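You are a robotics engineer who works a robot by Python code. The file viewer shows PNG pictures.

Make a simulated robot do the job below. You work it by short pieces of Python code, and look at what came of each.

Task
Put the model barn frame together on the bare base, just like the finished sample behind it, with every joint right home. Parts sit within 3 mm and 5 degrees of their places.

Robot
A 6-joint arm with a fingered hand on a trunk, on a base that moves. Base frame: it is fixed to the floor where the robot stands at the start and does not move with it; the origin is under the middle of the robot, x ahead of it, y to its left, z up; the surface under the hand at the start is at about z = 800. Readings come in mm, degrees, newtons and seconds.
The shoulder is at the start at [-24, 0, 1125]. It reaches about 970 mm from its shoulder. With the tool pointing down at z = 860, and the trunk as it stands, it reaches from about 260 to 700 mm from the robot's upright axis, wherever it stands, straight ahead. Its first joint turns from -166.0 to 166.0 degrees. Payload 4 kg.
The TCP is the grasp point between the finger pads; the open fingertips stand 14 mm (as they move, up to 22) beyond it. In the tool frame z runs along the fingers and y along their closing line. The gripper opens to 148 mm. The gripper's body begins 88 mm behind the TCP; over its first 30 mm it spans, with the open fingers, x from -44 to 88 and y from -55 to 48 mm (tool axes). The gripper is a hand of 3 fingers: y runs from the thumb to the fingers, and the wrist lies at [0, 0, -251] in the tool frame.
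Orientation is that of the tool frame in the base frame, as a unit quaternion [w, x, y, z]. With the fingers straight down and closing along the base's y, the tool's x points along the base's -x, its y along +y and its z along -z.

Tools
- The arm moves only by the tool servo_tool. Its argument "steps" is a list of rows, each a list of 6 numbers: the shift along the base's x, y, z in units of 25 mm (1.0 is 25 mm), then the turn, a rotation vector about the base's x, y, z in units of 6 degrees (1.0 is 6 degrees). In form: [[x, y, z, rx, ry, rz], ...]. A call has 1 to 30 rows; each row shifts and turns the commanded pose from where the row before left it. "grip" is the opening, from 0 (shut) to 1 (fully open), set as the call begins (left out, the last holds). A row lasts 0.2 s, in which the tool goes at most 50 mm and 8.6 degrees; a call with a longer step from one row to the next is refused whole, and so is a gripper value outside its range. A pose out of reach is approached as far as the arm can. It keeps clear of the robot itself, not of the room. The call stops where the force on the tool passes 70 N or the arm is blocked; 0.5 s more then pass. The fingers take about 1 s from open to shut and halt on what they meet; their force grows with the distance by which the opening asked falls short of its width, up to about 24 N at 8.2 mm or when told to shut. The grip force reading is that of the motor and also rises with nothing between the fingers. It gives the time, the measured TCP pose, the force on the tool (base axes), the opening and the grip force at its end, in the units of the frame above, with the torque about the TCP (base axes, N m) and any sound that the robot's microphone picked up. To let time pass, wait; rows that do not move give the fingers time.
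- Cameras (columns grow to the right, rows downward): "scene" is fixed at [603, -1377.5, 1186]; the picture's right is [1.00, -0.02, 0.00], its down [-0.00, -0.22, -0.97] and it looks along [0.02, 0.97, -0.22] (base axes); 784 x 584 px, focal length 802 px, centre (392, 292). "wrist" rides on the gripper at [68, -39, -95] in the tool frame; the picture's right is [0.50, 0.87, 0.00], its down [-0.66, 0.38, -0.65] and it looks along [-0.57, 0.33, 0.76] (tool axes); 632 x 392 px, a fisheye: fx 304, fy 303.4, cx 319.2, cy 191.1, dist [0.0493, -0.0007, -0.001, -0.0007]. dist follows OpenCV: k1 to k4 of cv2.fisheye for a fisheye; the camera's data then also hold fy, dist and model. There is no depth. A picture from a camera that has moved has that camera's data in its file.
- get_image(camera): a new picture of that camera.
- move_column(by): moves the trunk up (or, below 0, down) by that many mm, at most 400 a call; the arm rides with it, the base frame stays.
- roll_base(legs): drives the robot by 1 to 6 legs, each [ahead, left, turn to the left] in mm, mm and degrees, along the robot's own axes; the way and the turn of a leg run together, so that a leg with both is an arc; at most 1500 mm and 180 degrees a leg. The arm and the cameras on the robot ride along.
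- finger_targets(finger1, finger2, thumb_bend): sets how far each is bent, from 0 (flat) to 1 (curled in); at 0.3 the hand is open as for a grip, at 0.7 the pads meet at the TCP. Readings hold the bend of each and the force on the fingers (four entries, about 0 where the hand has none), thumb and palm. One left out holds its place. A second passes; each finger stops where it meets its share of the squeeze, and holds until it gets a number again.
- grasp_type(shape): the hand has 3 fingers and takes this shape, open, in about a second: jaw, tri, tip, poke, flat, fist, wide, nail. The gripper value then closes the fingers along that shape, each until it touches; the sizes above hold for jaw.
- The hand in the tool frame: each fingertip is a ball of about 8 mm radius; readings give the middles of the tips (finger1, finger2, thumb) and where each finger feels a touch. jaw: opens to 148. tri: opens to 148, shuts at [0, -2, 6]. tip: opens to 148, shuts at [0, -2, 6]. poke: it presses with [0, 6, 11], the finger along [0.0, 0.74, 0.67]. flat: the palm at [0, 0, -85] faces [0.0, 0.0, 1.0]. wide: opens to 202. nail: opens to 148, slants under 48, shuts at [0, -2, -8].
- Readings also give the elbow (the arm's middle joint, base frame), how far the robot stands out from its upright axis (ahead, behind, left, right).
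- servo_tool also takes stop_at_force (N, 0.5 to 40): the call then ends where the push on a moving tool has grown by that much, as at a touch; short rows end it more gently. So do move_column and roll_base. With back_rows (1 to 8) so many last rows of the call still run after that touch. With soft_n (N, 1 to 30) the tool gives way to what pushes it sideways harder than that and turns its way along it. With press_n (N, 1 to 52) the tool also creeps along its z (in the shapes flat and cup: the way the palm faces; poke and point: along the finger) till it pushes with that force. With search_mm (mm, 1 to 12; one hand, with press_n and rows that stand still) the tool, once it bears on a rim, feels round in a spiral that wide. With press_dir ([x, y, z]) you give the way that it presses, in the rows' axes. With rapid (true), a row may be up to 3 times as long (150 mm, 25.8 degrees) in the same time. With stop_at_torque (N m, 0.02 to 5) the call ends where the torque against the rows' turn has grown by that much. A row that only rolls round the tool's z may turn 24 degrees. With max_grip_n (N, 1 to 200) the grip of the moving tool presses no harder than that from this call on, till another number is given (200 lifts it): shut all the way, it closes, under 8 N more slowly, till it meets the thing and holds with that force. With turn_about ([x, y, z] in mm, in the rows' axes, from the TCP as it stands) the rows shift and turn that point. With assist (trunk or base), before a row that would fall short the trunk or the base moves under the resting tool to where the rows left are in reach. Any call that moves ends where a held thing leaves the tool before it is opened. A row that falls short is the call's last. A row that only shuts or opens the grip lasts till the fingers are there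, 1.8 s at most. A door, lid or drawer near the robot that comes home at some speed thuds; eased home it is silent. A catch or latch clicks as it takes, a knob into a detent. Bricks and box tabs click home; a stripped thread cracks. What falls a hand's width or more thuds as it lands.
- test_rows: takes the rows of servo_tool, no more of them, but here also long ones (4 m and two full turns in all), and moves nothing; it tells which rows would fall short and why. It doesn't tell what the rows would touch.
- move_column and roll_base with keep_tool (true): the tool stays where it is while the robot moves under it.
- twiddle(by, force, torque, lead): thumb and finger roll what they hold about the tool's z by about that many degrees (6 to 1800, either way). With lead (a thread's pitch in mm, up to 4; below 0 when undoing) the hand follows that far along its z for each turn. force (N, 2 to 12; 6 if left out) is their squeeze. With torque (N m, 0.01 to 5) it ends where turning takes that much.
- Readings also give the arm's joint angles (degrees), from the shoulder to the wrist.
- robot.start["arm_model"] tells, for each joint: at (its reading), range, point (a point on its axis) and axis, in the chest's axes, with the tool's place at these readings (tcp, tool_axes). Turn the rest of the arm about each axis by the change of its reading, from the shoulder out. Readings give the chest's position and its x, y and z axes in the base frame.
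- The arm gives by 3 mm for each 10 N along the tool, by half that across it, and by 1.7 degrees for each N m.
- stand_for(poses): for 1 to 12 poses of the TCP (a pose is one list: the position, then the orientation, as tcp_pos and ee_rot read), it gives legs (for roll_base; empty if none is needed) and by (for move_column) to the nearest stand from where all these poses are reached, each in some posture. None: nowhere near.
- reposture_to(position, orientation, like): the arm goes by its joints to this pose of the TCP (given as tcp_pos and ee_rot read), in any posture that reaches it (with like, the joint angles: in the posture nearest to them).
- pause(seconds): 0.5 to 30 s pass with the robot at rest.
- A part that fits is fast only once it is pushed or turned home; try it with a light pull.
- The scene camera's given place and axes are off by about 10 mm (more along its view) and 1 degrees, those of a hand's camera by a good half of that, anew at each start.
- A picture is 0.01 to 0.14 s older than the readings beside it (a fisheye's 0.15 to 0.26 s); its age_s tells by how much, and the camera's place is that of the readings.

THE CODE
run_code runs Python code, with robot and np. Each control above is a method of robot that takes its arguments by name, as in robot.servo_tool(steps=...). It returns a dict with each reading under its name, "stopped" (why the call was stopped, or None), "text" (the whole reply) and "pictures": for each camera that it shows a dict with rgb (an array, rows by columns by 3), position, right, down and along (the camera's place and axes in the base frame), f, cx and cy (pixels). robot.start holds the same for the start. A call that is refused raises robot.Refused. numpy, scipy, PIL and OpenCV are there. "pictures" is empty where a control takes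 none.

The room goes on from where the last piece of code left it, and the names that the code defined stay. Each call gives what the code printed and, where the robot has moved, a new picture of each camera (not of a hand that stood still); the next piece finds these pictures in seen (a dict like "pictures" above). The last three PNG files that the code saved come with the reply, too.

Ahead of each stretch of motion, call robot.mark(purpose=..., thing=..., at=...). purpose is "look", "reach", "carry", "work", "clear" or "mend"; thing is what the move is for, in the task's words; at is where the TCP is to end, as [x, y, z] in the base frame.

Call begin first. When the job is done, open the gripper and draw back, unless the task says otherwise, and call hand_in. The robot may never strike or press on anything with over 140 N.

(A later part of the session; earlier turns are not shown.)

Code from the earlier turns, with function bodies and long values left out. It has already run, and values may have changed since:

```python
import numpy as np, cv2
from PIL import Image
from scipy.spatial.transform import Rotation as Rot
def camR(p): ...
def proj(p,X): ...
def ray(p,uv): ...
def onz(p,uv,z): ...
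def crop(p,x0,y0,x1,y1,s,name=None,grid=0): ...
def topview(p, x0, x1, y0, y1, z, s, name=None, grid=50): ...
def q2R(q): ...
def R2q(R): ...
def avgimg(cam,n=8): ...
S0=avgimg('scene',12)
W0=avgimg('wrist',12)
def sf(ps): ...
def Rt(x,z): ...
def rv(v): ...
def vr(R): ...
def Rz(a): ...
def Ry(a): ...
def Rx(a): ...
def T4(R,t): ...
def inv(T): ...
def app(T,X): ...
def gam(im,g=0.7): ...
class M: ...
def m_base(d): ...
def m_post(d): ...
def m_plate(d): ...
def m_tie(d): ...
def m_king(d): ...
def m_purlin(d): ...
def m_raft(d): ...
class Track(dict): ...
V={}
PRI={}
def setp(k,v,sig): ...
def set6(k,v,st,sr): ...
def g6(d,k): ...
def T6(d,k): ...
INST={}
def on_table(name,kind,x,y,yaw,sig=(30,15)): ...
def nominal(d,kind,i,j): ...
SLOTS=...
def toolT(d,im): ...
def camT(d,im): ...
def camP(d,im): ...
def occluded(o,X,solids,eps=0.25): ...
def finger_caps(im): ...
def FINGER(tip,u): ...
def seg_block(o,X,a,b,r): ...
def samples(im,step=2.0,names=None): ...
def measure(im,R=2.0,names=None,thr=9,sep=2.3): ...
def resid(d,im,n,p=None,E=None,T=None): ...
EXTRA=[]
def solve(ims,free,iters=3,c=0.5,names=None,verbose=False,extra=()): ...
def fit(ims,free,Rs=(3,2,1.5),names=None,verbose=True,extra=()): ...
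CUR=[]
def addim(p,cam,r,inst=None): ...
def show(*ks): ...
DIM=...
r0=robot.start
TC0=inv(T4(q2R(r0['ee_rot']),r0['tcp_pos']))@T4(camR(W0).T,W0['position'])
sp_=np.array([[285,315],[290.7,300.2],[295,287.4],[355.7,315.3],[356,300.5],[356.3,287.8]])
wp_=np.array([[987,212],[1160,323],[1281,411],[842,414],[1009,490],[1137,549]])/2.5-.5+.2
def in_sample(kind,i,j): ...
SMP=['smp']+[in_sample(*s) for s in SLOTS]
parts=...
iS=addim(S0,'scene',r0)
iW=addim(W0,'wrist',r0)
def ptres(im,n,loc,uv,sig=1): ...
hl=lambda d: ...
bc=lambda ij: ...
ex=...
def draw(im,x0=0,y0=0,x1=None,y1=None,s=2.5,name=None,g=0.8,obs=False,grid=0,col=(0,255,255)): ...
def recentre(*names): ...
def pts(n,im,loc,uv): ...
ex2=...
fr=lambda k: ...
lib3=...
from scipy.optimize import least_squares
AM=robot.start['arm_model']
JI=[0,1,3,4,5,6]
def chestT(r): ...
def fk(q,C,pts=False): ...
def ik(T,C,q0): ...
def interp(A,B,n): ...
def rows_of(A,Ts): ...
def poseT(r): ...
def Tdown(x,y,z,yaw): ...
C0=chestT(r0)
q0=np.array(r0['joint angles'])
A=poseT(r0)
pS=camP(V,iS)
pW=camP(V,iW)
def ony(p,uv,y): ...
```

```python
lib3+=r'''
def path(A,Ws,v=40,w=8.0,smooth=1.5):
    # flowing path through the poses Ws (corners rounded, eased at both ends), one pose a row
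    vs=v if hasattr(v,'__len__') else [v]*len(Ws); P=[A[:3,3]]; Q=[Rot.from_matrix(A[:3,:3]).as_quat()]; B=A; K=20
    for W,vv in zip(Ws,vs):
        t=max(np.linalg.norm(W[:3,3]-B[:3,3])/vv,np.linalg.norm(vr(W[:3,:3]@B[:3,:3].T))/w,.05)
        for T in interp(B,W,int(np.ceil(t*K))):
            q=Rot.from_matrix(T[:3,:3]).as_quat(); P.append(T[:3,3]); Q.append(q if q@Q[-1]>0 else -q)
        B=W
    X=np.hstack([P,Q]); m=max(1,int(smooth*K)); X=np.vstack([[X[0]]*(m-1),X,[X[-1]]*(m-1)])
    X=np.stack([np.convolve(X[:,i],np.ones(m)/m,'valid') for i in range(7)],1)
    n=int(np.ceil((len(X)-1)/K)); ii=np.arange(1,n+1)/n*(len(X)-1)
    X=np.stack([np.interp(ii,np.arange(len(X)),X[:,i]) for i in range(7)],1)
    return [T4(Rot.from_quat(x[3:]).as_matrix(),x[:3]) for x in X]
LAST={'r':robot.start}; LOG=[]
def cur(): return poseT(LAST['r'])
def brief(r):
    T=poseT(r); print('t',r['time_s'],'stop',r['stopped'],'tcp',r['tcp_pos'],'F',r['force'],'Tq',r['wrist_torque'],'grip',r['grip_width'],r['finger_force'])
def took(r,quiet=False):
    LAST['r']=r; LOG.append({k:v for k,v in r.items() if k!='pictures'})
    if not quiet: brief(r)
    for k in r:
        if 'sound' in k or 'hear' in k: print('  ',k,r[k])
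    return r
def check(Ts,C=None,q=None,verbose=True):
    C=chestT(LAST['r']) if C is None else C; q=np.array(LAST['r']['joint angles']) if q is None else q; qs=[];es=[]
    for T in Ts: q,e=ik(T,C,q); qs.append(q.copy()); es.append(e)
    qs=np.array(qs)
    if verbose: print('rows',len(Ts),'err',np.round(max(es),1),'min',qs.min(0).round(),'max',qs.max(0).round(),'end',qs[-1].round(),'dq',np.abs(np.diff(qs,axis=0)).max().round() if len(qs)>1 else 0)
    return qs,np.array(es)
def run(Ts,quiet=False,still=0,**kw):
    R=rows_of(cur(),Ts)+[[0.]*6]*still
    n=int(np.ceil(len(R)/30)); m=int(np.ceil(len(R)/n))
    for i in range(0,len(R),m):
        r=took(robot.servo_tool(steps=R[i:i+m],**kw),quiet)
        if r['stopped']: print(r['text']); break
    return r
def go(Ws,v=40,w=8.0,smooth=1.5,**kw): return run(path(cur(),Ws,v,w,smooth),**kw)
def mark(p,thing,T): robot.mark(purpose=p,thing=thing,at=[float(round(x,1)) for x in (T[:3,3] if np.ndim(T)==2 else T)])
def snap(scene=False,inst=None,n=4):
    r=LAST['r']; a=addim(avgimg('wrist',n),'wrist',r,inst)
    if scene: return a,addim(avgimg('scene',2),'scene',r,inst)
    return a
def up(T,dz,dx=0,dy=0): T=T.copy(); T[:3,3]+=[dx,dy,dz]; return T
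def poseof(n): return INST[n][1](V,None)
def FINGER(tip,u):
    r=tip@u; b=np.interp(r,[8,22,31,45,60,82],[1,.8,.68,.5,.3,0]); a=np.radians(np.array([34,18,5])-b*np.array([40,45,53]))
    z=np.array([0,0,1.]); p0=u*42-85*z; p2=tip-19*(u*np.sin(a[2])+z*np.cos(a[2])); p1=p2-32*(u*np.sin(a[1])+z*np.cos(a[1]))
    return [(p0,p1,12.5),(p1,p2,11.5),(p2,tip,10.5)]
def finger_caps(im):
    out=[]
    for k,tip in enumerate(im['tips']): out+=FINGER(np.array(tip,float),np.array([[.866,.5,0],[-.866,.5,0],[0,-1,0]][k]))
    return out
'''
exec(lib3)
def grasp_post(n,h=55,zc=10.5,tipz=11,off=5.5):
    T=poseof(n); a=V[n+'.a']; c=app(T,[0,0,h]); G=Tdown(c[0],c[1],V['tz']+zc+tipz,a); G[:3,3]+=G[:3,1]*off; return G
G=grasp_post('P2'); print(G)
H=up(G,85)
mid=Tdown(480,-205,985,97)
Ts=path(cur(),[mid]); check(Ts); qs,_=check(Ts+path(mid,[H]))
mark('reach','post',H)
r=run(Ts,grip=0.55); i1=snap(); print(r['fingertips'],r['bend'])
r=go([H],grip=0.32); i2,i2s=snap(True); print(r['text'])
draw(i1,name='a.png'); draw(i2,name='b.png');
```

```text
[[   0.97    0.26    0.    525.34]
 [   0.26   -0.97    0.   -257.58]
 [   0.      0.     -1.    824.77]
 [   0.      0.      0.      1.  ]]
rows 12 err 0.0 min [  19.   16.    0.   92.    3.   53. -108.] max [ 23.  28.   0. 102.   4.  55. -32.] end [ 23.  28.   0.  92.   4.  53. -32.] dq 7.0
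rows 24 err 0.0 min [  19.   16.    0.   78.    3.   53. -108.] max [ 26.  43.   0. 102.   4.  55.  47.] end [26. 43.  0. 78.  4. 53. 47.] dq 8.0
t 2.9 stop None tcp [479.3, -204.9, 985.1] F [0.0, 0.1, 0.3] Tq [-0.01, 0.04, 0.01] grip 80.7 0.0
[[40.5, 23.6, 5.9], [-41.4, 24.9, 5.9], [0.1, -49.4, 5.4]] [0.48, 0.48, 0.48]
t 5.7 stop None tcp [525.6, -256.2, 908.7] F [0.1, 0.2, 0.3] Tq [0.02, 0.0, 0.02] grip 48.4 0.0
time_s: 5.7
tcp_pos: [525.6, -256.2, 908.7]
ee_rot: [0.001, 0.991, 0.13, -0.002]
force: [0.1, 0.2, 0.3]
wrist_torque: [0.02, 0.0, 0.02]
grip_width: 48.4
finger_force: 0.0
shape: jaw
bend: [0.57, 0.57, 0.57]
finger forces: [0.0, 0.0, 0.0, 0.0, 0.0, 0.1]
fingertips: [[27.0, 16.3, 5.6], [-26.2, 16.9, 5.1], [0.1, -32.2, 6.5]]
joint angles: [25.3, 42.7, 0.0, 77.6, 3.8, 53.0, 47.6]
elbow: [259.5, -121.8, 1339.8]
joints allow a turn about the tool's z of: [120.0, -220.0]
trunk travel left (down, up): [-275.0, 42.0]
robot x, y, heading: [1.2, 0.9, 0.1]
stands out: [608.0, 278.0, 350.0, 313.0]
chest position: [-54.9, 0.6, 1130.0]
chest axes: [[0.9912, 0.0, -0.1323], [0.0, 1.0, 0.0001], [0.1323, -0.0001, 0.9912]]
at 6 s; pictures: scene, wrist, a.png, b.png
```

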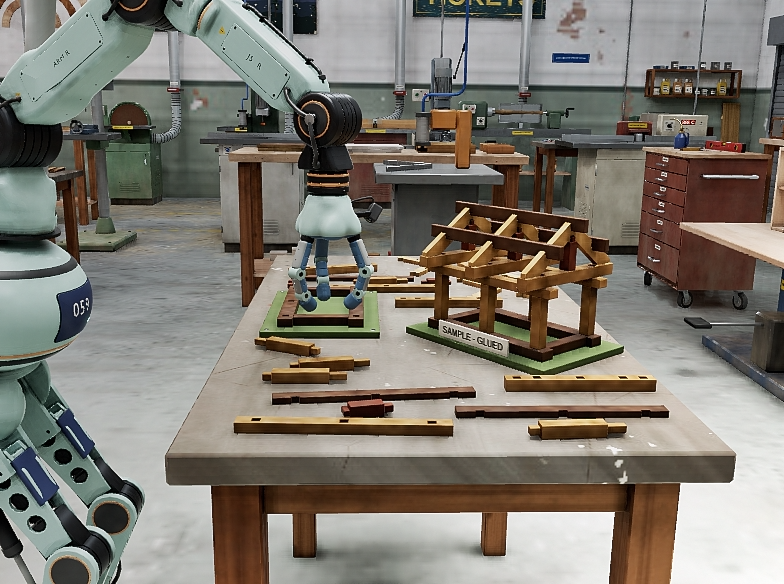

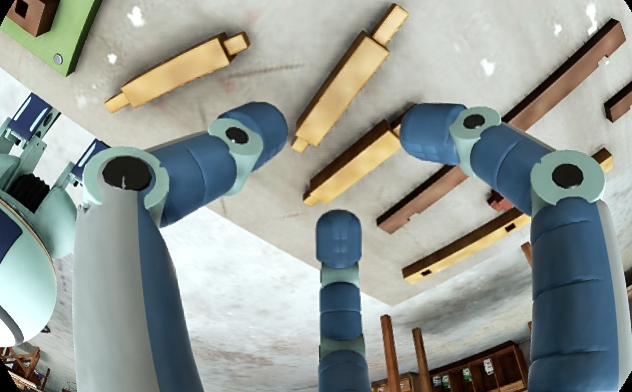

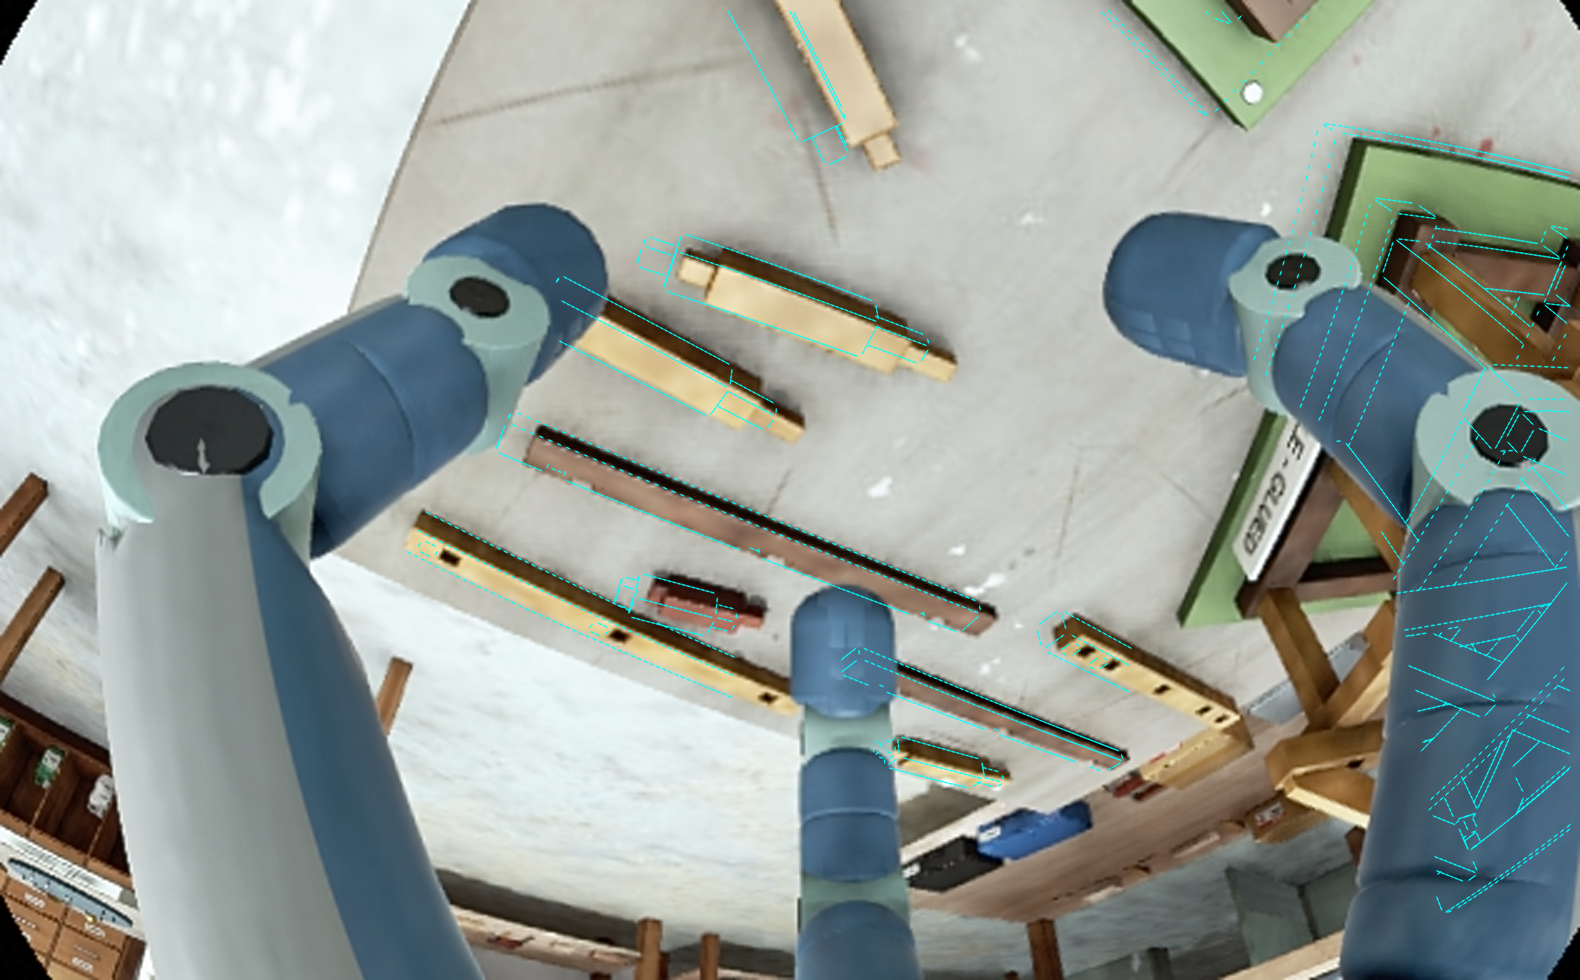

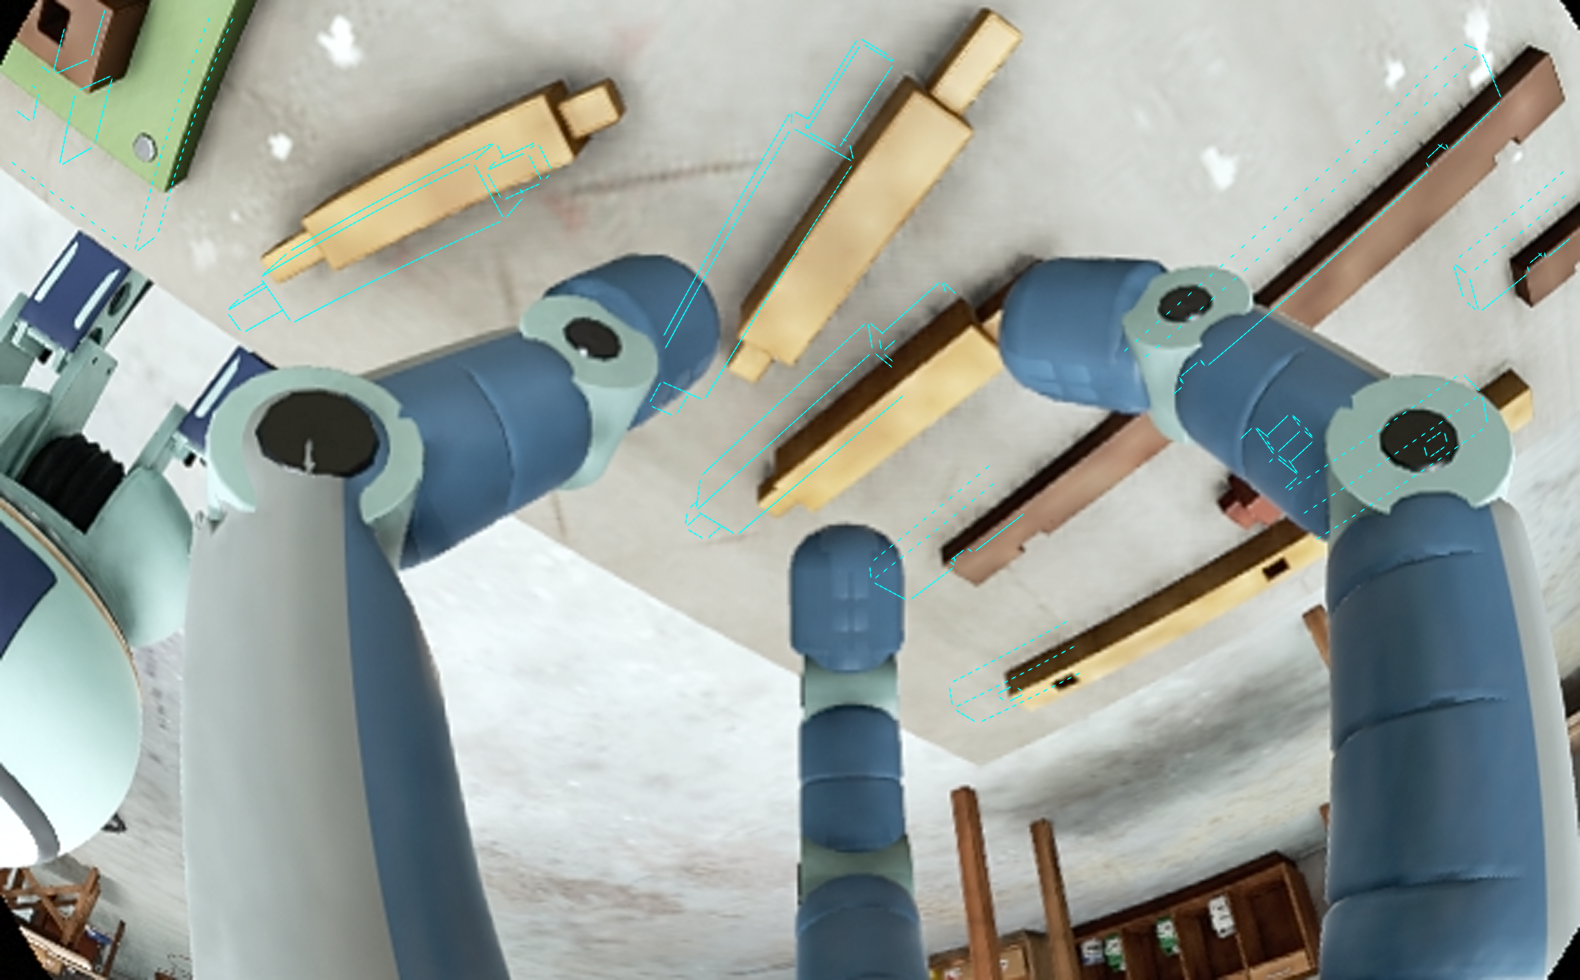

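```python
def U(a,s=2.5): return (np.array(a,float)+.5)/s-.5
for k,v in DIM.items(): PRI[k]=(V[k],.1 if k=='r_k' else 4)
PRI['tz']=(800,5)
ph=lambda js:(lambda d:[[j*d['bay'],0,d['pl_h']] for j in js])
ex3=[pts('A1',i1,ph([-1,0,1]),U([[450,557],[620,636],[767,697]])),
 pts('A1',i2,ph([-1,0]),U([[1066,682],[1275,569]])),
 pts('A1',iW,ph([0,1]),U([[67,68],[64,243]])),
 pts('T1',i1,lambda d:[[-d['foot'],0,d['tie_h']],[0,0,d['tie_h']],[d['foot'],0,d['tie_h']]],U([[1085,652],[1161,689],[1221,718]])),
 pts('base',i1,bc([(1,-1)]),U([[1247,125]])),pts('base',i2,bc([(-1,-1)]),U([[168,190]])),
 pts('smp',i1,bc([(-1,1)]),U([[1365,146]])),
 pts('P1',i1,lambda d:[[-d['ten']/2,0,-d['ten_b']]],U([[886,165]])),
 pts('P1',iW,lambda d:[[-d['ten']/2,0,-d['ten_b']],[-d['ten']/2,0,d['post_l']+d['ten_t']]],U([[615,177],[852,17]])),
 pts('P1',i2,lambda d:[[-d['ten']/2,0,-d['ten_b']],[-d['ten']/2,0,d['post_l']+d['ten_t']]],U([[611,102],[272,272]])),
 pts('P2',i1,lambda d:[[-d['ten']/2,0,-d['ten_b']],[-d['ten']/2,0,d['post_l']+d['ten_t']]],U([[683,267],[950,373]])),
 pts('P2',i2,lambda d:[[-d['ten']/2,0,-d['ten_b']],[-d['ten']/2,0,d['post_l']+d['ten_t']]],U([[741,374],[1005,22]])),
 pts('P2',iW,lambda d:[[-d['ten']/2,0,-d['ten_b']],[-d['ten']/2,0,d['post_l']+d['ten_t']]],U([[481,27],[457,276]])),
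 pts('P3',i1,lambda d:[[-d['ten']/2,0,d['post_l']+d['ten_t']]],U([[795,436]])),
 pts('U1',i2,lambda d:[[-d['u_l']/2,-d['u_t']/2,0],[d['u_l']/2,-d['u_t']/2,0]],U([[978,586],[1565,98]])),
]
solve([],lambda k:k.split('.')[0] in parts or k[:2] in('wc','sc','tz') or k.split('.')[0] in('base','smp'),iters=8,extra=ex+ex2+ex3)
for f in ex+ex2+ex3: print(f(V))
show('sc','wc','base','smp','tz')
crop(gam(i2s['p']['rgb']),270,170,400,330,8,'c.png',grid=10);
draw(i1,name='a.png'); draw(i2,name='b.png');
```

```text
[ 0.44 -0.16 -0.21  0.1  -0.12  0.25 -0.01 -0.18 -0.13  0.12 -0.28  0.19]
[-0.19  0.75 -0.79  0.3  -0.57  0.19  0.42  0.62  0.07 -0.05  0.1   0.02]
[ 0.48 -0.38  0.15 -0.19 -0.84  0.53  0.39 -0.  ]
[-0.22 -0.64 -0.32 -0.32  0.17 -0.65]
[-0.54 -0.04 -0.35 -0.21 -0.25 -0.11]
[-0.84 -0.3   0.34  0.48]
[ 0.95 -0.43  0.73  0.01]
[ 0.4  -0.87 -0.42 -0.63]
[-0.61 -1.46]
[-0.21 -1.31]
[-0.44  0.1  -0.05 -0.14 -0.06 -0.08]
[-0.28  0.51 -0.43  0.58 -0.4   0.65]
[ 0.13 -0.07 -0.14  0.11]
[0.   0.47 1.01 0.89]
[-0.19  0.11  0.18 -0.19]
[-0.95 -0.18 -0.21  0.31]
[ 0.04 -0.22  1.18  0.29]
[ 0.34 -0.28 -0.35  0.18]
[ 0.11  0.38 -0.34  0.32  0.21  1.02]
[ 0.97 -0.91  0.49 -1.36]
[ 1.21 -1.3   0.53 -1.79]
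[0.29 0.21 0.66 0.73 0.74 1.05]
[1.04 0.97]
[-1.45  2.59]
[ 0.84 -0.94]
[ 0.62 -0.17]
[-0.47 -0.15 -0.37 -0.03]
[ 0.1   0.19 -0.72  0.27]
[-1.2  -0.5   0.94  0.75]
[ 0.17  0.36 -0.27 -0.27]
[ 0.57 -0.28 -0.57  0.01]
[0.81 0.51]
[ 0.46 -1.11 -2.07  0.25]
tz=803.38(3.35)  sc.0=-1.95(5.81)  sc.1=5.56(3.80)  sc.2=-13.05(2.51)  sc.3=-0.13(0.10)  sc.4=-0.19(0.28)  sc.5=-0.93(0.11)  wc.0=-9.48(0.79)  wc.1=5.64(2.27)  wc.2=8.66(2.57)  wc.3=-0.31(0.12)  wc.4=0.32(0.22)  wc.5=0.38(0.22)  base.x=496.80(1.33)  base.y=47.96(0.56)  base.a=1.65(0.33)  smp.x=818.24(0.90)  smp.y=-114.18(1.91)  smp.a=39.64(0.35)
at 6 s; pictures: c.png, a.png, b.png
```

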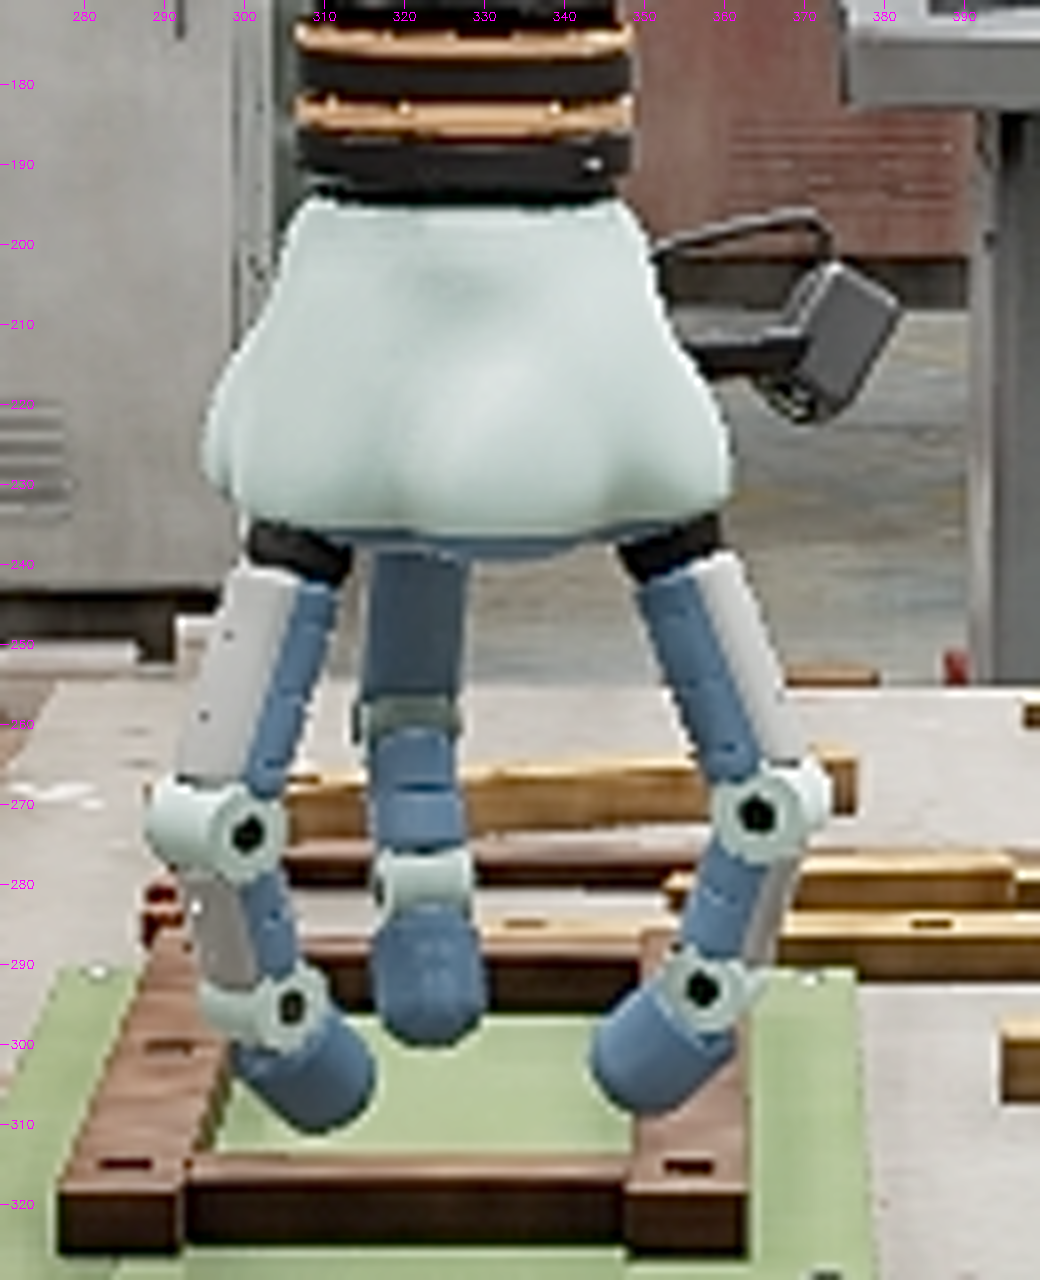

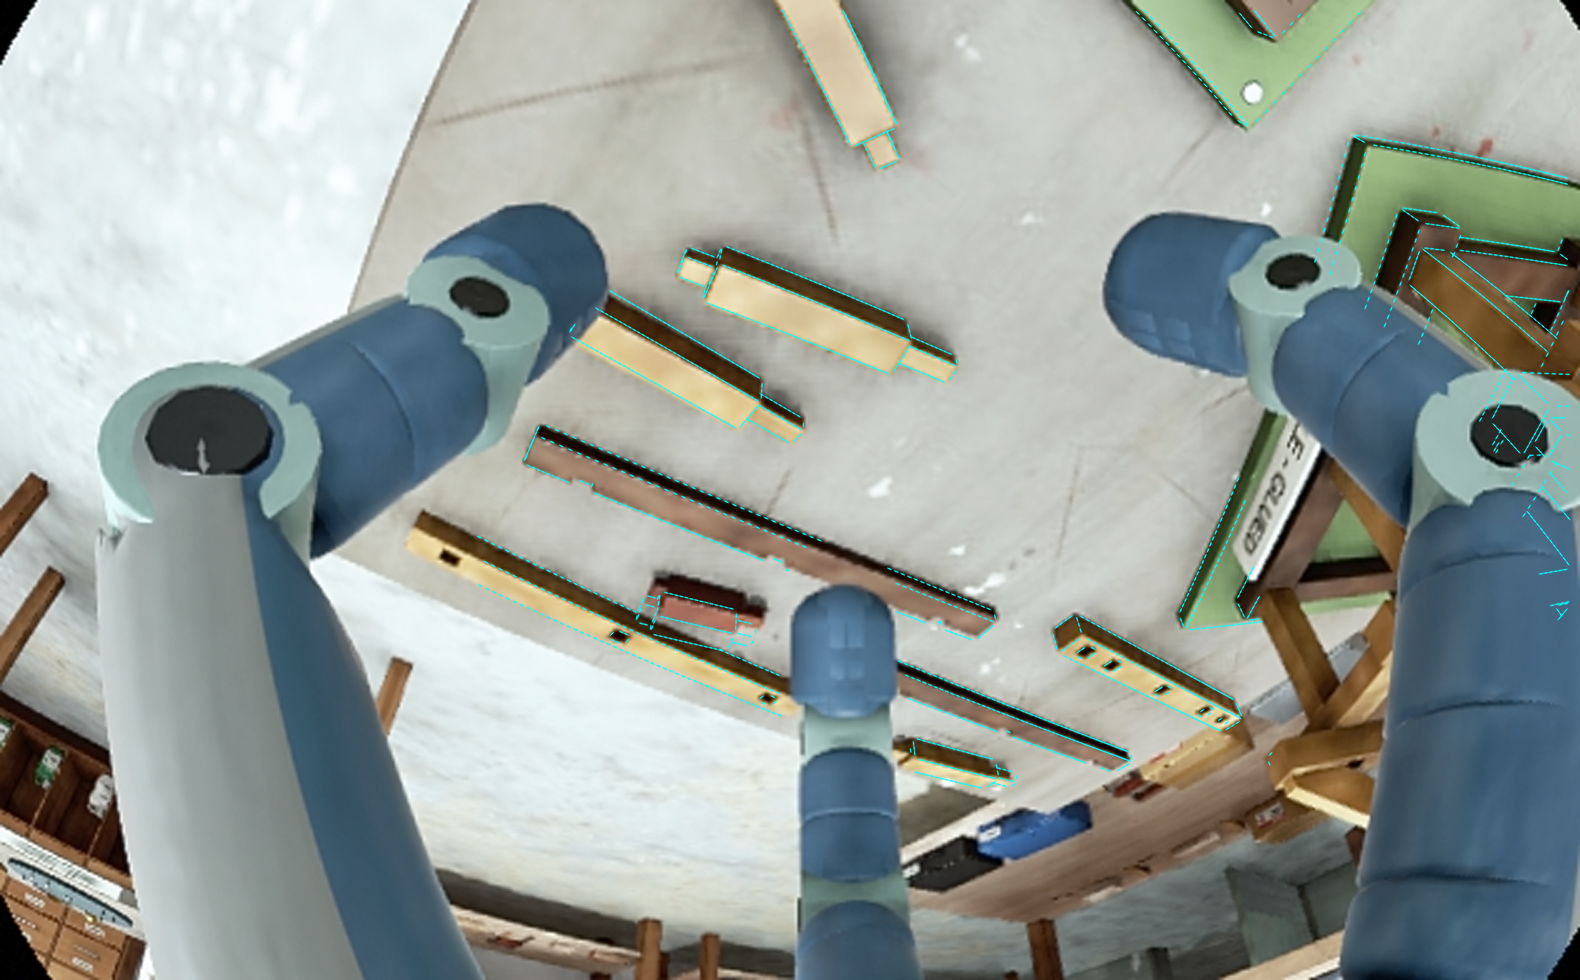

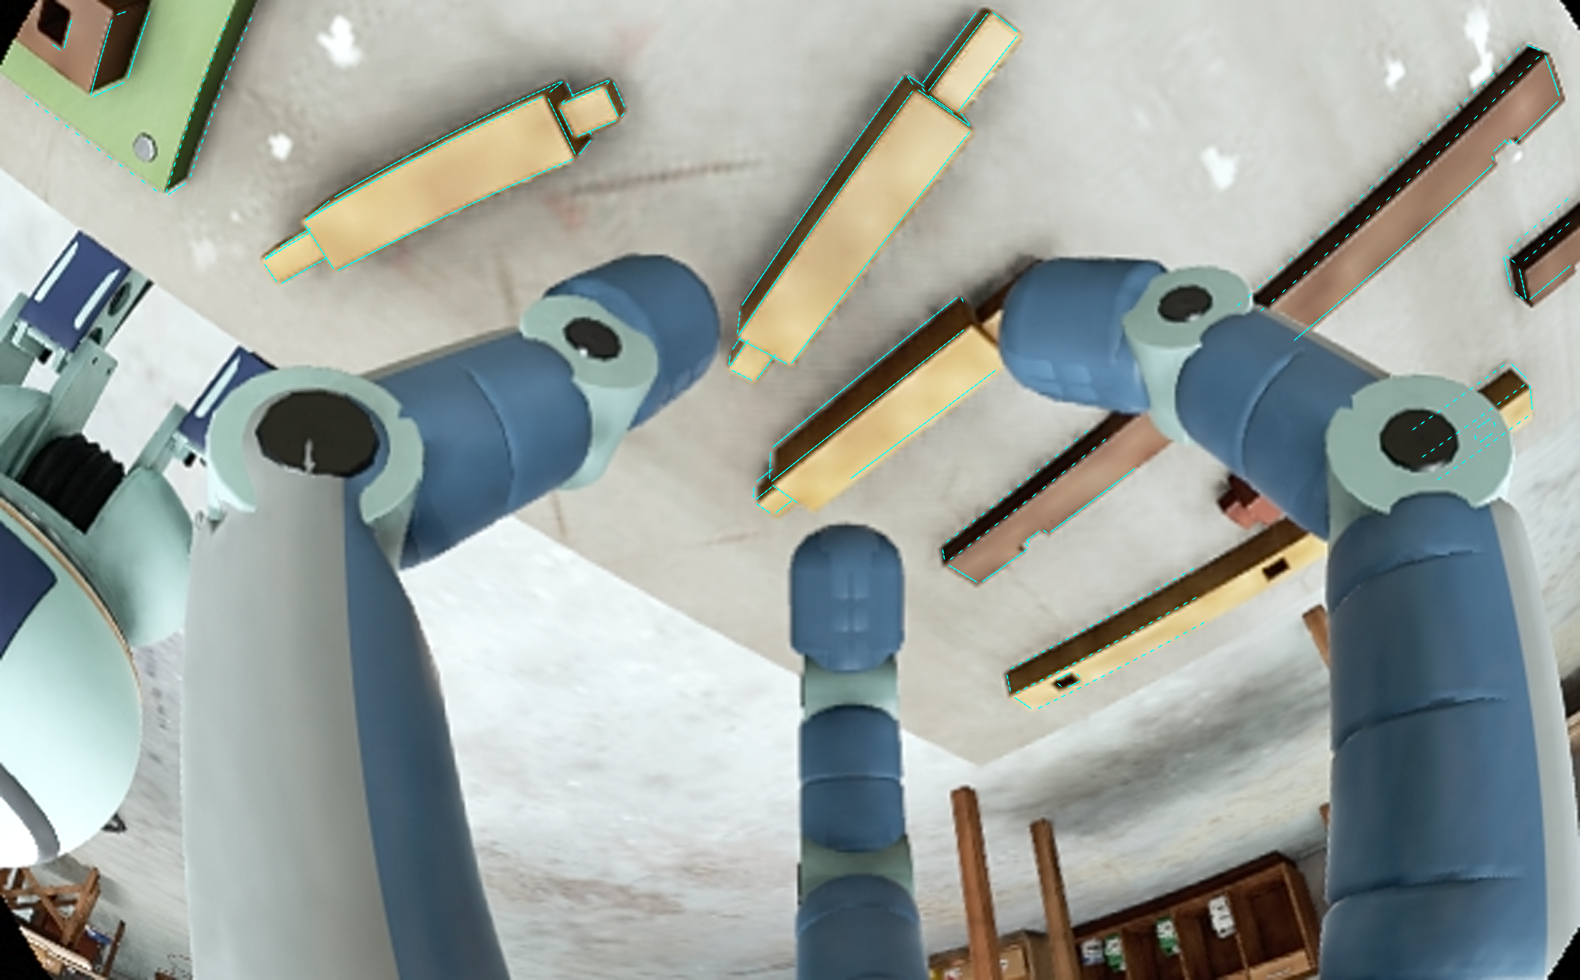

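```python
lib3+=r'''
def FINGER(tip,u):
    r=tip@u; z=np.array([0,0,1.]); rr=[8,22,32,49,82]
    p0=u*38.5-89*z; p1=u*np.interp(r,rr,[42,51,57.5,65,65])+z*np.interp(r,rr,[-35,-36.5,-38,-43,-44]); p2=u*np.interp(r,rr,[24,38,47.5,62,78])+z*np.interp(r,rr,[-6,-6,-6.5,-9,-13])
    return [(p0,p1,11.5),(p1,p2,10.8),(p2,tip,10.3)]
def seg_block(o,X,a,b,r):
    D=X-o; L=np.linalg.norm(D,axis=1); D=D/L[:,None]; hit=np.zeros(len(X),bool)
    for s in np.linspace(0,1,12):
        c=a+(b-a)*s-o; t=np.clip(D@c,0,L); hit|=np.linalg.norm(D*t[:,None]-c,axis=1)<r
    return hit
def tipres(im,uv,sig):
    return lambda d:((proj(camP(d,im),app(toolT(d,im),im['tips']))-uv)/sig).ravel()
'''
exec(lib3)
exT=[tipres(i2,U([[1070,330],[847,581],[655,320]]),2.5),tipres(i1,U([[1172,283],[842,637],[540,272]]),2.5),tipres(iW,U([[1370,198],[836,724],[325,178]]),2.5),
 tipres(iS,np.array([[231.5,196.3],[322.7,197.3],[265.5,206.3]]),.7),tipres(i2s,np.array([[350.5,301.7],[309.3,304],[323,293.5]]),.7)]
for f in exT: print(f(V))
set6('wc0',np.zeros(6),1,1); [V.pop(k) for k in list(V) if k.startswith('wc0')]
for i in range(3): PRI[f'wc.{i}']=(0,10)
solve([],lambda k:k.split('.')[0] in parts or k[:2] in('wc','sc','tz') or k.split('.')[0] in('base','smp'),iters=8,extra=ex+ex2+ex3+exT)
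for f in exT: print(f(V))
EXTRA[:]=exT
recentre(*parts,'base','smp')
# left-hand parts were only seen from afar: shift them with the base
for n in('P5','P6','A2','T2','T3','K2','K3','U3','R1','R2','R3'):
    V[n+'.x']+=V['base.x']-483.2; V[n+'.y']+=V['base.y']-51.5
recentre(*parts)
import time; t=time.time()
fit([iS,iW,i1,i2],lambda k:True,Rs=(3,2.5,2,1.5,1.5)); print(time.time()-t)
for f in exT: print(f(V))
show('sc','wc','base','smp',*DIM); show(*parts); show('im1','im2','im3')
draw(iW,name='a.png'); draw(i2,name='b.png');draw(iS,220,190,680,450,3.4,'c.png');
```

```text
[-5.99 -3.2  -0.07 -7.3   0.23 -3.13]
[-7.67 -2.88 -0.43 -7.05  1.06 -2.73]
[-7.9  -3.71 -1.   -6.2   3.49 -2.11]
[ 2.41  5.4  -1.44  5.14  1.59  5.72]
[-2.85  3.66  4.1   2.53  1.13  6.54]
[-1.98  1.01  1.49 -2.18  0.42  0.79]
[-2.81  1.02  0.86 -2.01 -0.05  0.71]
[-1.79 -0.37 -0.08 -1.45  0.04  0.18]
[ 1.88 -0.01 -1.7  -0.57  0.76 -0.06]
[-3.1  -2.    3.67 -3.05  0.91  1.01]
n 9753 med 0.182 step 0.361
n 9733 med 0.181 step 0.255
12.744439125061035
[-1.81  1.67  1.4  -1.76  0.2   1.3 ]
[-2.49  1.7   0.76 -1.7  -0.37  1.2 ]
[-1.12  0.32 -0.21 -1.32 -0.47  0.57]
[ 1.05 -0.17 -1.66 -0.61  0.21  0.07]
[-3.05 -0.75  3.33 -1.79  0.71  2.07]
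tz=799.43(0.59)  sill_h=15.60(0.09)  span=119.46(0.29)  sill_w=25.54(0.12)  sill_l=247.87(0.59)  brd_w=198.81(0.49)  brd_l=297.98(0.70)  brd_t=11.68(0.08)  cs_y=104.31(0.25)  cs_w=19.26(0.14)  cs_d=0.07(0.10)  bay=104.45(0.25)  hole=11.02(0.14)  hole2=10.61(0.18)  hole3=10.45(0.27)  post_w=17.00(0.05)  ten=8.82(0.06)  post_l=80.17(0.20)  ten_b=12.75(0.09)  ten_t=24.08(0.12)  pl_l=257.68(0.63)  pl_w=19.89(0.19)  pl_h=13.74(0.08)  tie_l=206.17(0.53)  tie_w=19.14(0.17)  tie_h=17.21(0.08)  foot=87.90(0.34)  k_w=16.90(0.10)  k_ten=8.89(0.28)  k_l=44.74(0.21)  k_bt=8.25(0.36)  k_bw=15.37(0.46)  k_b=12.26(0.57)  k_t=8.27(0.26)  u_l=268.12(0.64)  u_nw=9.86(0.24)  u_nd=3.92(0.13)  u_h=19.07(0.09)  u_t=9.06(0.06)  r_t=10.23(0.10)  r_k=0.69(0.00)  r_top=76.97(0.25)  r_bot=50.52(0.21)  r_nw=10.44(0.32)  r_px=54.52(0.18)  r_fw=4.33(1.33)  r_end=101.06(0.28)  r_sw=10.31(0.53)  r_nz=65.03(0.24)  r_pz=30.16(0.18)  r_fl=9.45(0.55)  r_sz=60.02(0.39)  sc.0=1.06(3.57)  sc.1=5.93(0.49)  sc.2=-0.91(2.87)  sc.3=-0.35(0.01)  sc.4=-0.37(0.17)  sc.5=-0.85(0.04)  wc.0=-11.26(0.33)  wc.1=-0.64(0.30)  wc.2=15.73(0.42)  wc.3=-0.67(0.07)  wc.4=0.59(0.13)  wc.5=0.17(0.14)  base.x=496.63(0.83)  base.y=44.50(0.65)  base.a=1.56(0.18)  smp.x=815.57(0.93)  smp.y=-115.37(1.10)  smp.a=39.65(0.18)
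P1.x=459.90(0.26)  P1.y=-177.95(0.27)  P1.a=153.58(0.19)  P2.x=523.21(0.31)  P2.y=-265.20(0.34)  P2.a=12.63(0.18)  P3.x=490.87(0.41)  P3.y=-317.13(0.37)  P3.a=2.21(0.19)  P4.x=830.28(1.18)  P4.y=-496.52(1.39)  P4.a=5.04(0.26)  P5.x=593.74(1.65)  P5.y=295.72(1.27)  P5.a=9.43(0.41)  P6.x=799.11(2.31)  P6.y=449.92(1.97)  P6.a=-74.47(0.65)  A1.x=559.65(0.88)  A1.y=-488.71(0.79)  A1.a=-0.75(0.19)  A2.x=610.01(1.51)  A2.y=237.98(1.17)  A2.a=3.27(0.26)  T1.x=876.28(1.02)  T1.y=-336.72(1.35)  T1.a=1.51(0.21)  T2.x=730.84(1.28)  T2.y=116.79(1.12)  T2.a=2.15(0.31)  T3.x=490.40(1.97)  T3.y=416.55(1.62)  T3.a=19.59(0.53)  K1.x=590.02(0.82)  K1.y=-455.63(0.78)  K1.a=191.98(0.48)  K2.x=421.37(1.52)  K2.y=276.38(1.30)  K2.a=71.14(0.63)  K3.x=720.37(1.80)  K3.y=292.16(1.43)  K3.a=10.74(1.01)  U1.x=594.87(0.62)  U1.y=-379.91(0.64)  U1.a=6.92(0.18)  U2.x=831.05(1.06)  U2.y=-431.77(1.31)  U2.a=1.61(0.19)  U3.x=533.31(1.81)  U3.y=326.97(1.36)  U3.a=179.75(0.34)  R1.x=651.37(2.22)  R1.y=466.51(1.80)  R1.a=-80.72(0.35)  R2.x=778.03(1.72)  R2.y=250.04(1.45)  R2.a=-88.59(0.28)  R3.x=881.93(2.00)  R3.y=293.84(1.76)  R3.a=-89.60(0.32)
im1.0=0.23(0.32)  im1.1=-0.41(0.33)  im1.2=0.70(0.27)  im1.3=0.03(0.07)  im1.4=0.07(0.07)  im1.5=0.28(0.07)  im2.0=0.75(0.28)  im2.1=0.21(0.27)  im2.2=-0.05(0.24)  im2.3=-0.24(0.07)  im2.4=-0.01(0.07)  im2.5=0.08(0.07)  im3.0=0.13(0.32)  im3.1=0.32(0.33)  im3.2=-0.84(0.27)  im3.3=0.13(0.07)  im3.4=-0.08(0.08)  im3.5=-0.34(0.07)
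at 6 s; pictures: a.png, b.png, c.png
```

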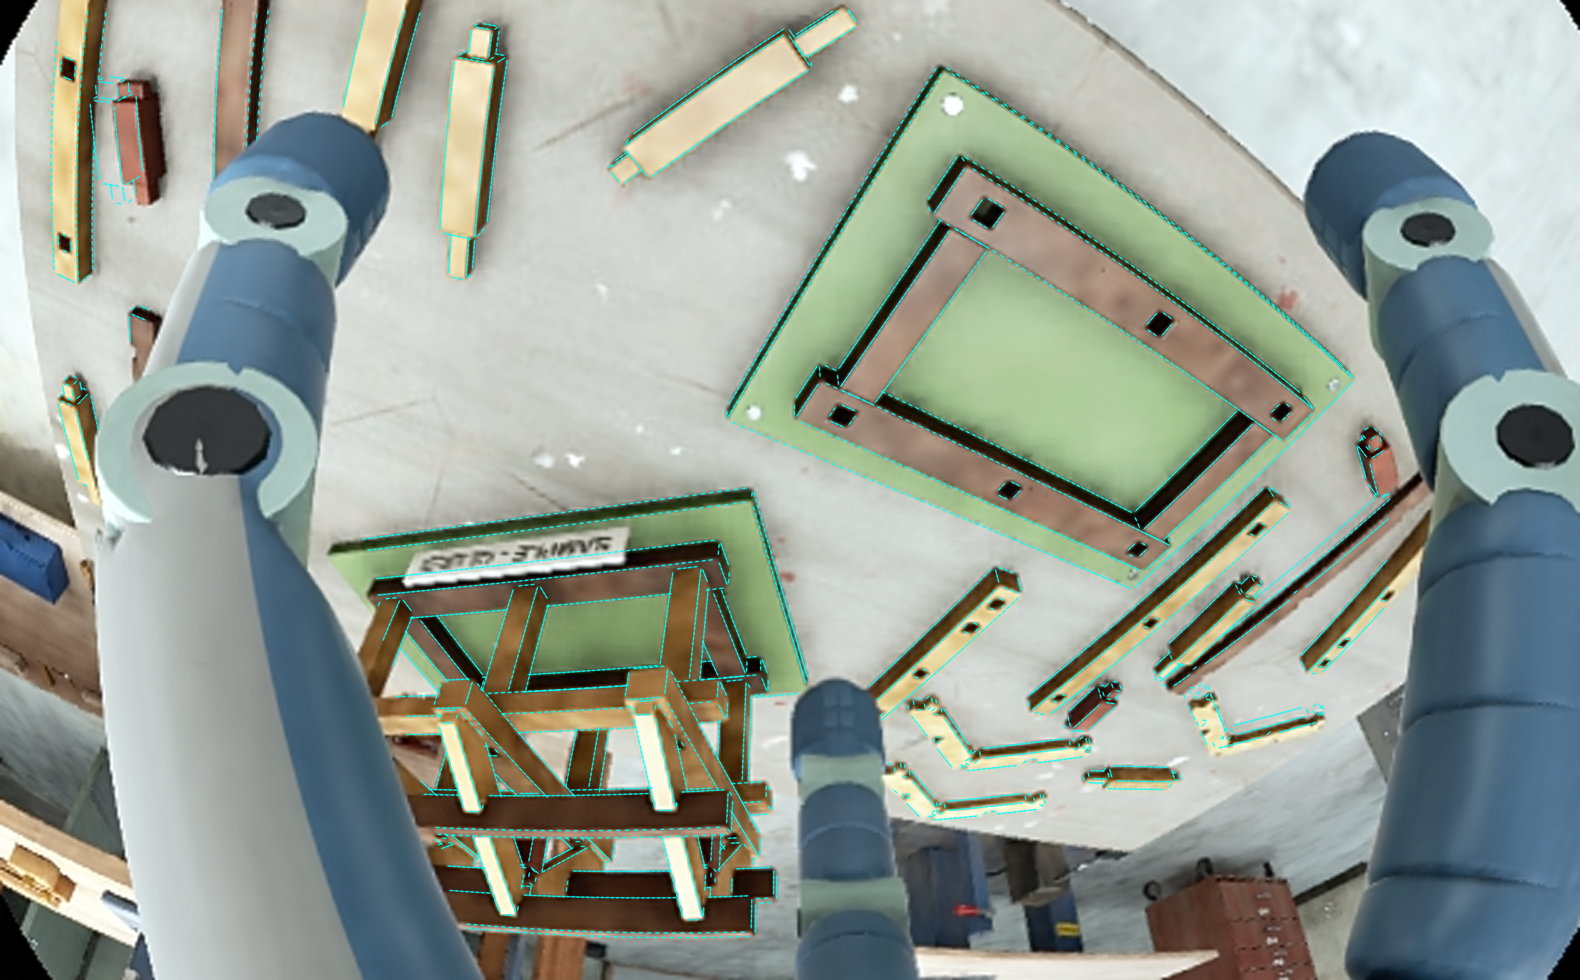

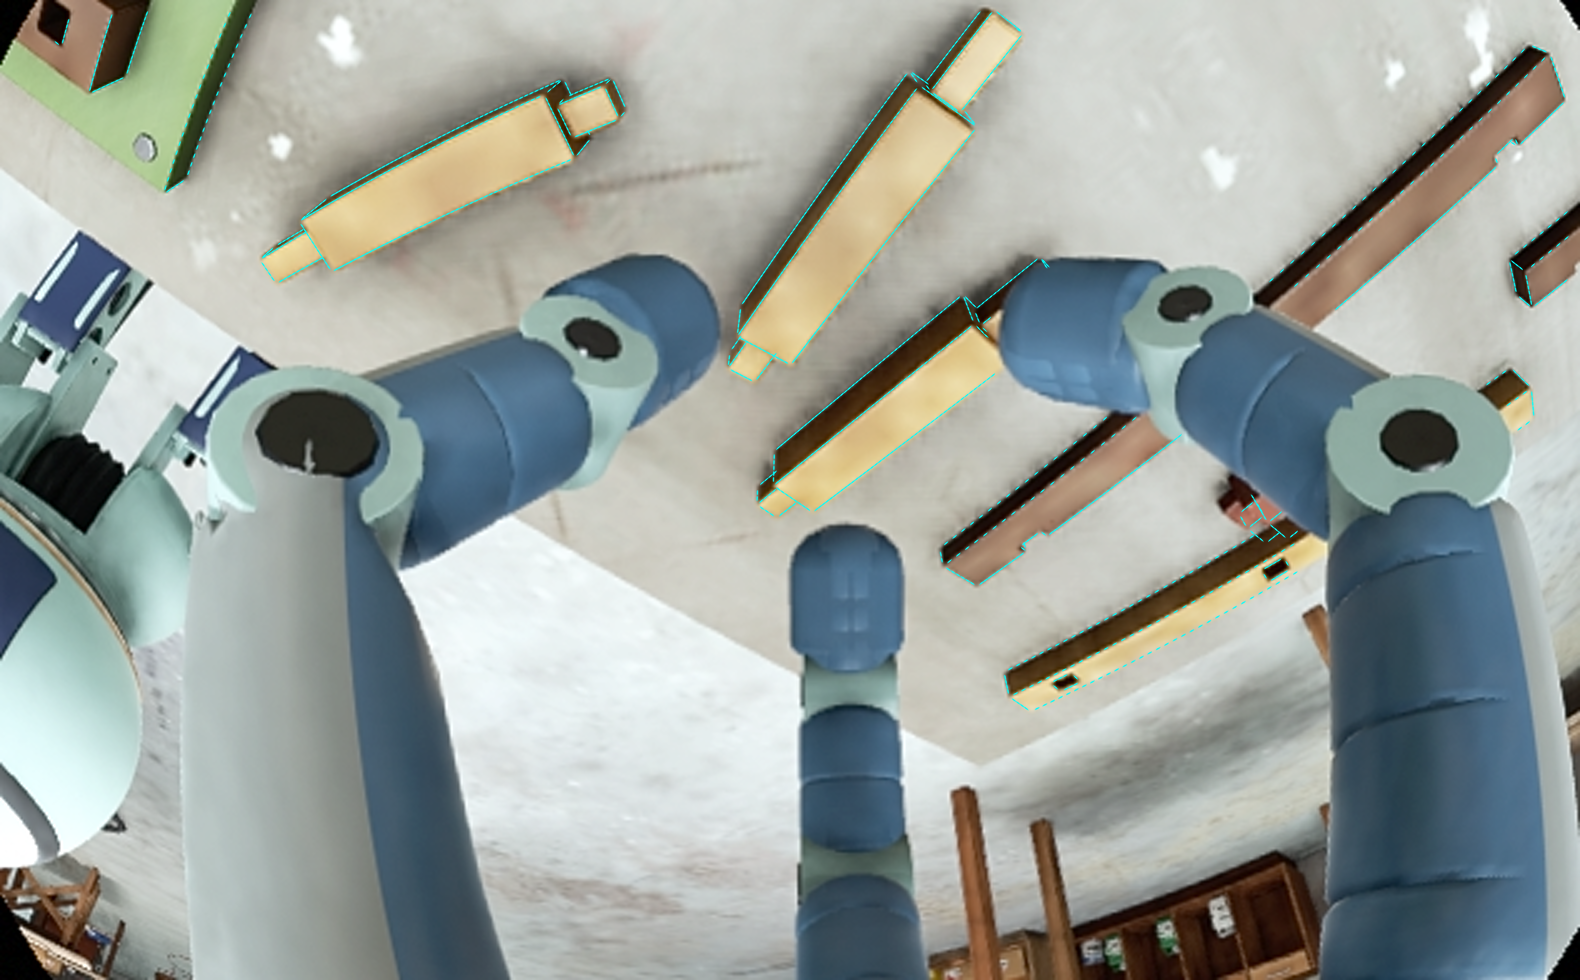

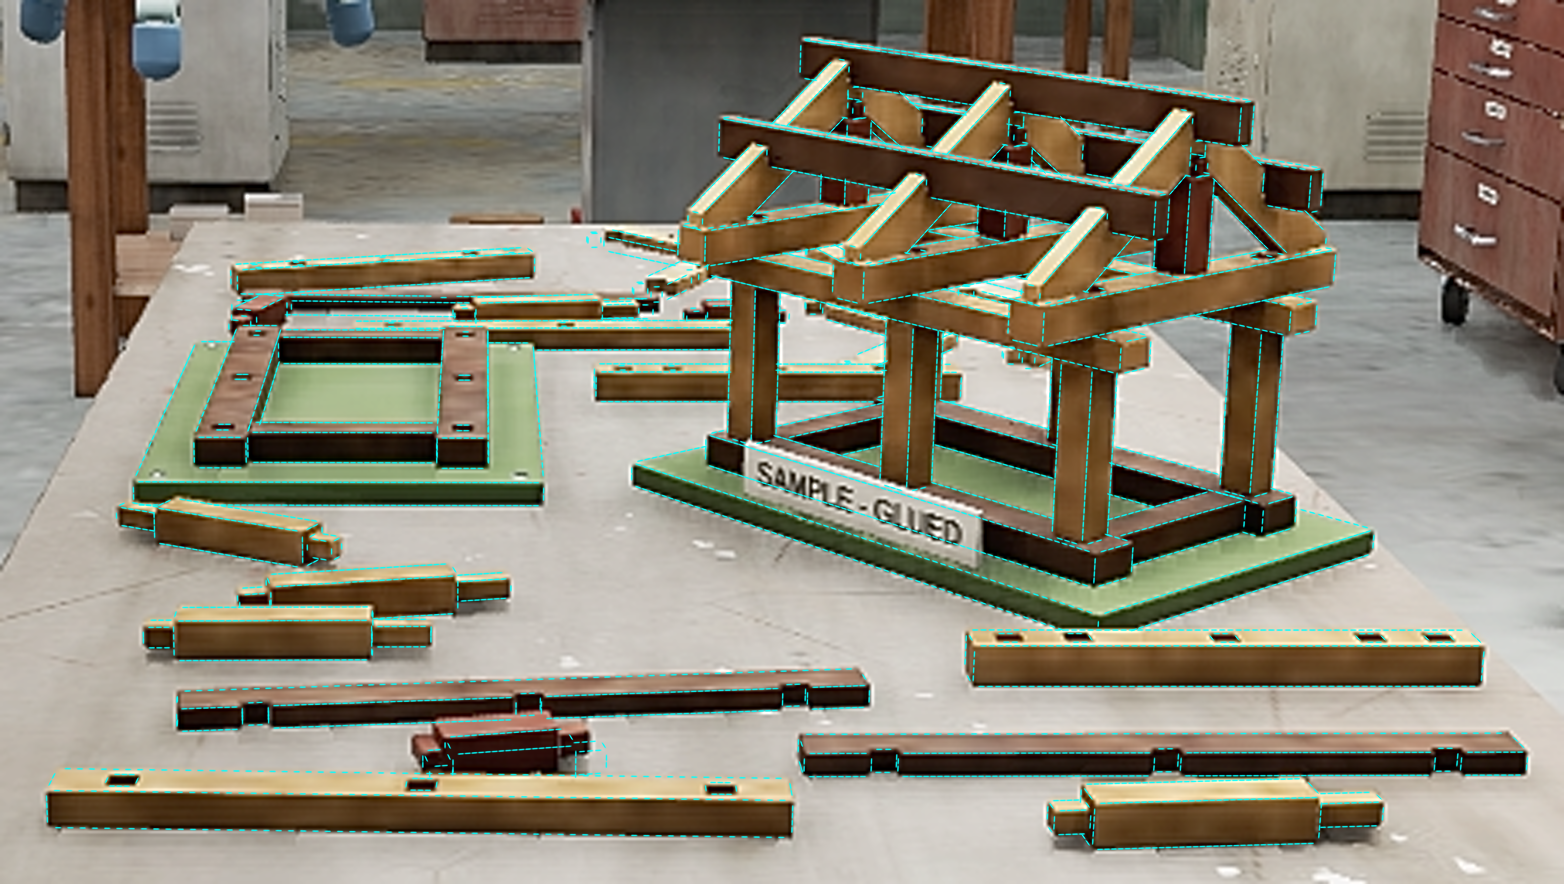

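```python
for im in (iW,i1,i2):
    X=inv(im['tool'])@im['T0']; print(X[:3,3],vr(X[:3,:3]@TC0[:3,:3].T), 'fk',fk(im['r']['joint angles'],chestT(im['r']))[:3,3]-im['tool'][:3,3])
for k in range(3):
    g=robot.get_image(camera='wrist'); print(g.keys() if k==0 else '', g['pictures']['wrist']['position'] if 'pictures' in g else g['position'])
print(g.get('text'))
print({k:v for k,v in LAST['r']['pictures']['wrist'].items() if k!='rgb'})
X=TC0@T6(V,'wc'); print(X)
c=crop(gam(i2['p']['rgb']),190,70,510,290,4.5)
p=camP(V,i2); Tt=toolT(V,i2)
for tip in i2['tips']:
    w=app(Tt,tip); u=proj(p,w); rad=304*8/np.linalg.norm(w-p['position'])
    cv2.circle(c,(int((u[0]-190+.5)*4.5),int((u[1]-70+.5)*4.5)),int(rad*4.5),(255,0,0),1)
Image.fromarray(c).save('a.png')
c=crop(gam(i2s['p']['rgb']),280,250,390,330,10); p=camP(V,i2s)
for tip in i2['tips']:
    w=app(Tt,tip); u=proj(p,w); rad=802*8/np.linalg.norm(w-p['position'])
    cv2.circle(c,(int((u[0]-280+.5)*10),int((u[1]-250+.5)*10)),int(rad*10),(255,0,0),1)
Image.fromarray(c).save('b.png')
```

```text
[ 67.9 -37.2 -95. ] [ 0. -0.  0.] fk [-1.75  1.32 -0.24]
[ 68.87 -38.17 -95.25] [-0.29 -0.06 -0.01] fk [-0.05  1.01  1.07]
[ 67.34 -39.22 -95.24] [-0.13 -0.05 -0.12] fk [-0.18 -0.02  1.81]
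dict_keys(['stopped', 'text', 'taken', 'pictures']) [ 580.9 -200.7 1003.6]
 [ 580.9 -200.7 1003.6]
 [ 580.9 -200.7 1003.6]
taken
{'position': array([ 367.5, -183. , 1134.2]), 'right': array([-0.5 ,  0.87, -0.  ]), 'down': array([0.66, 0.38, 0.65]), 'along': array([ 0.57,  0.33, -0.76]), 'f': 304.0, 'cx': 319.2, 'cy': 191.1, 'fy': 303.4, 'dist': array([ 0.05, -0.  , -0.  , -0.  ]), 'model': 'fisheye', 'age_s': 0.197}
[[  0.5   -0.65  -0.57  53.8 ]
 [  0.86   0.37   0.34 -42.08]
 [ -0.01  -0.66   0.75 -82.68]
 [  0.     0.     0.     1.  ]]
at 6 s; pictures: a.png, b.png
```

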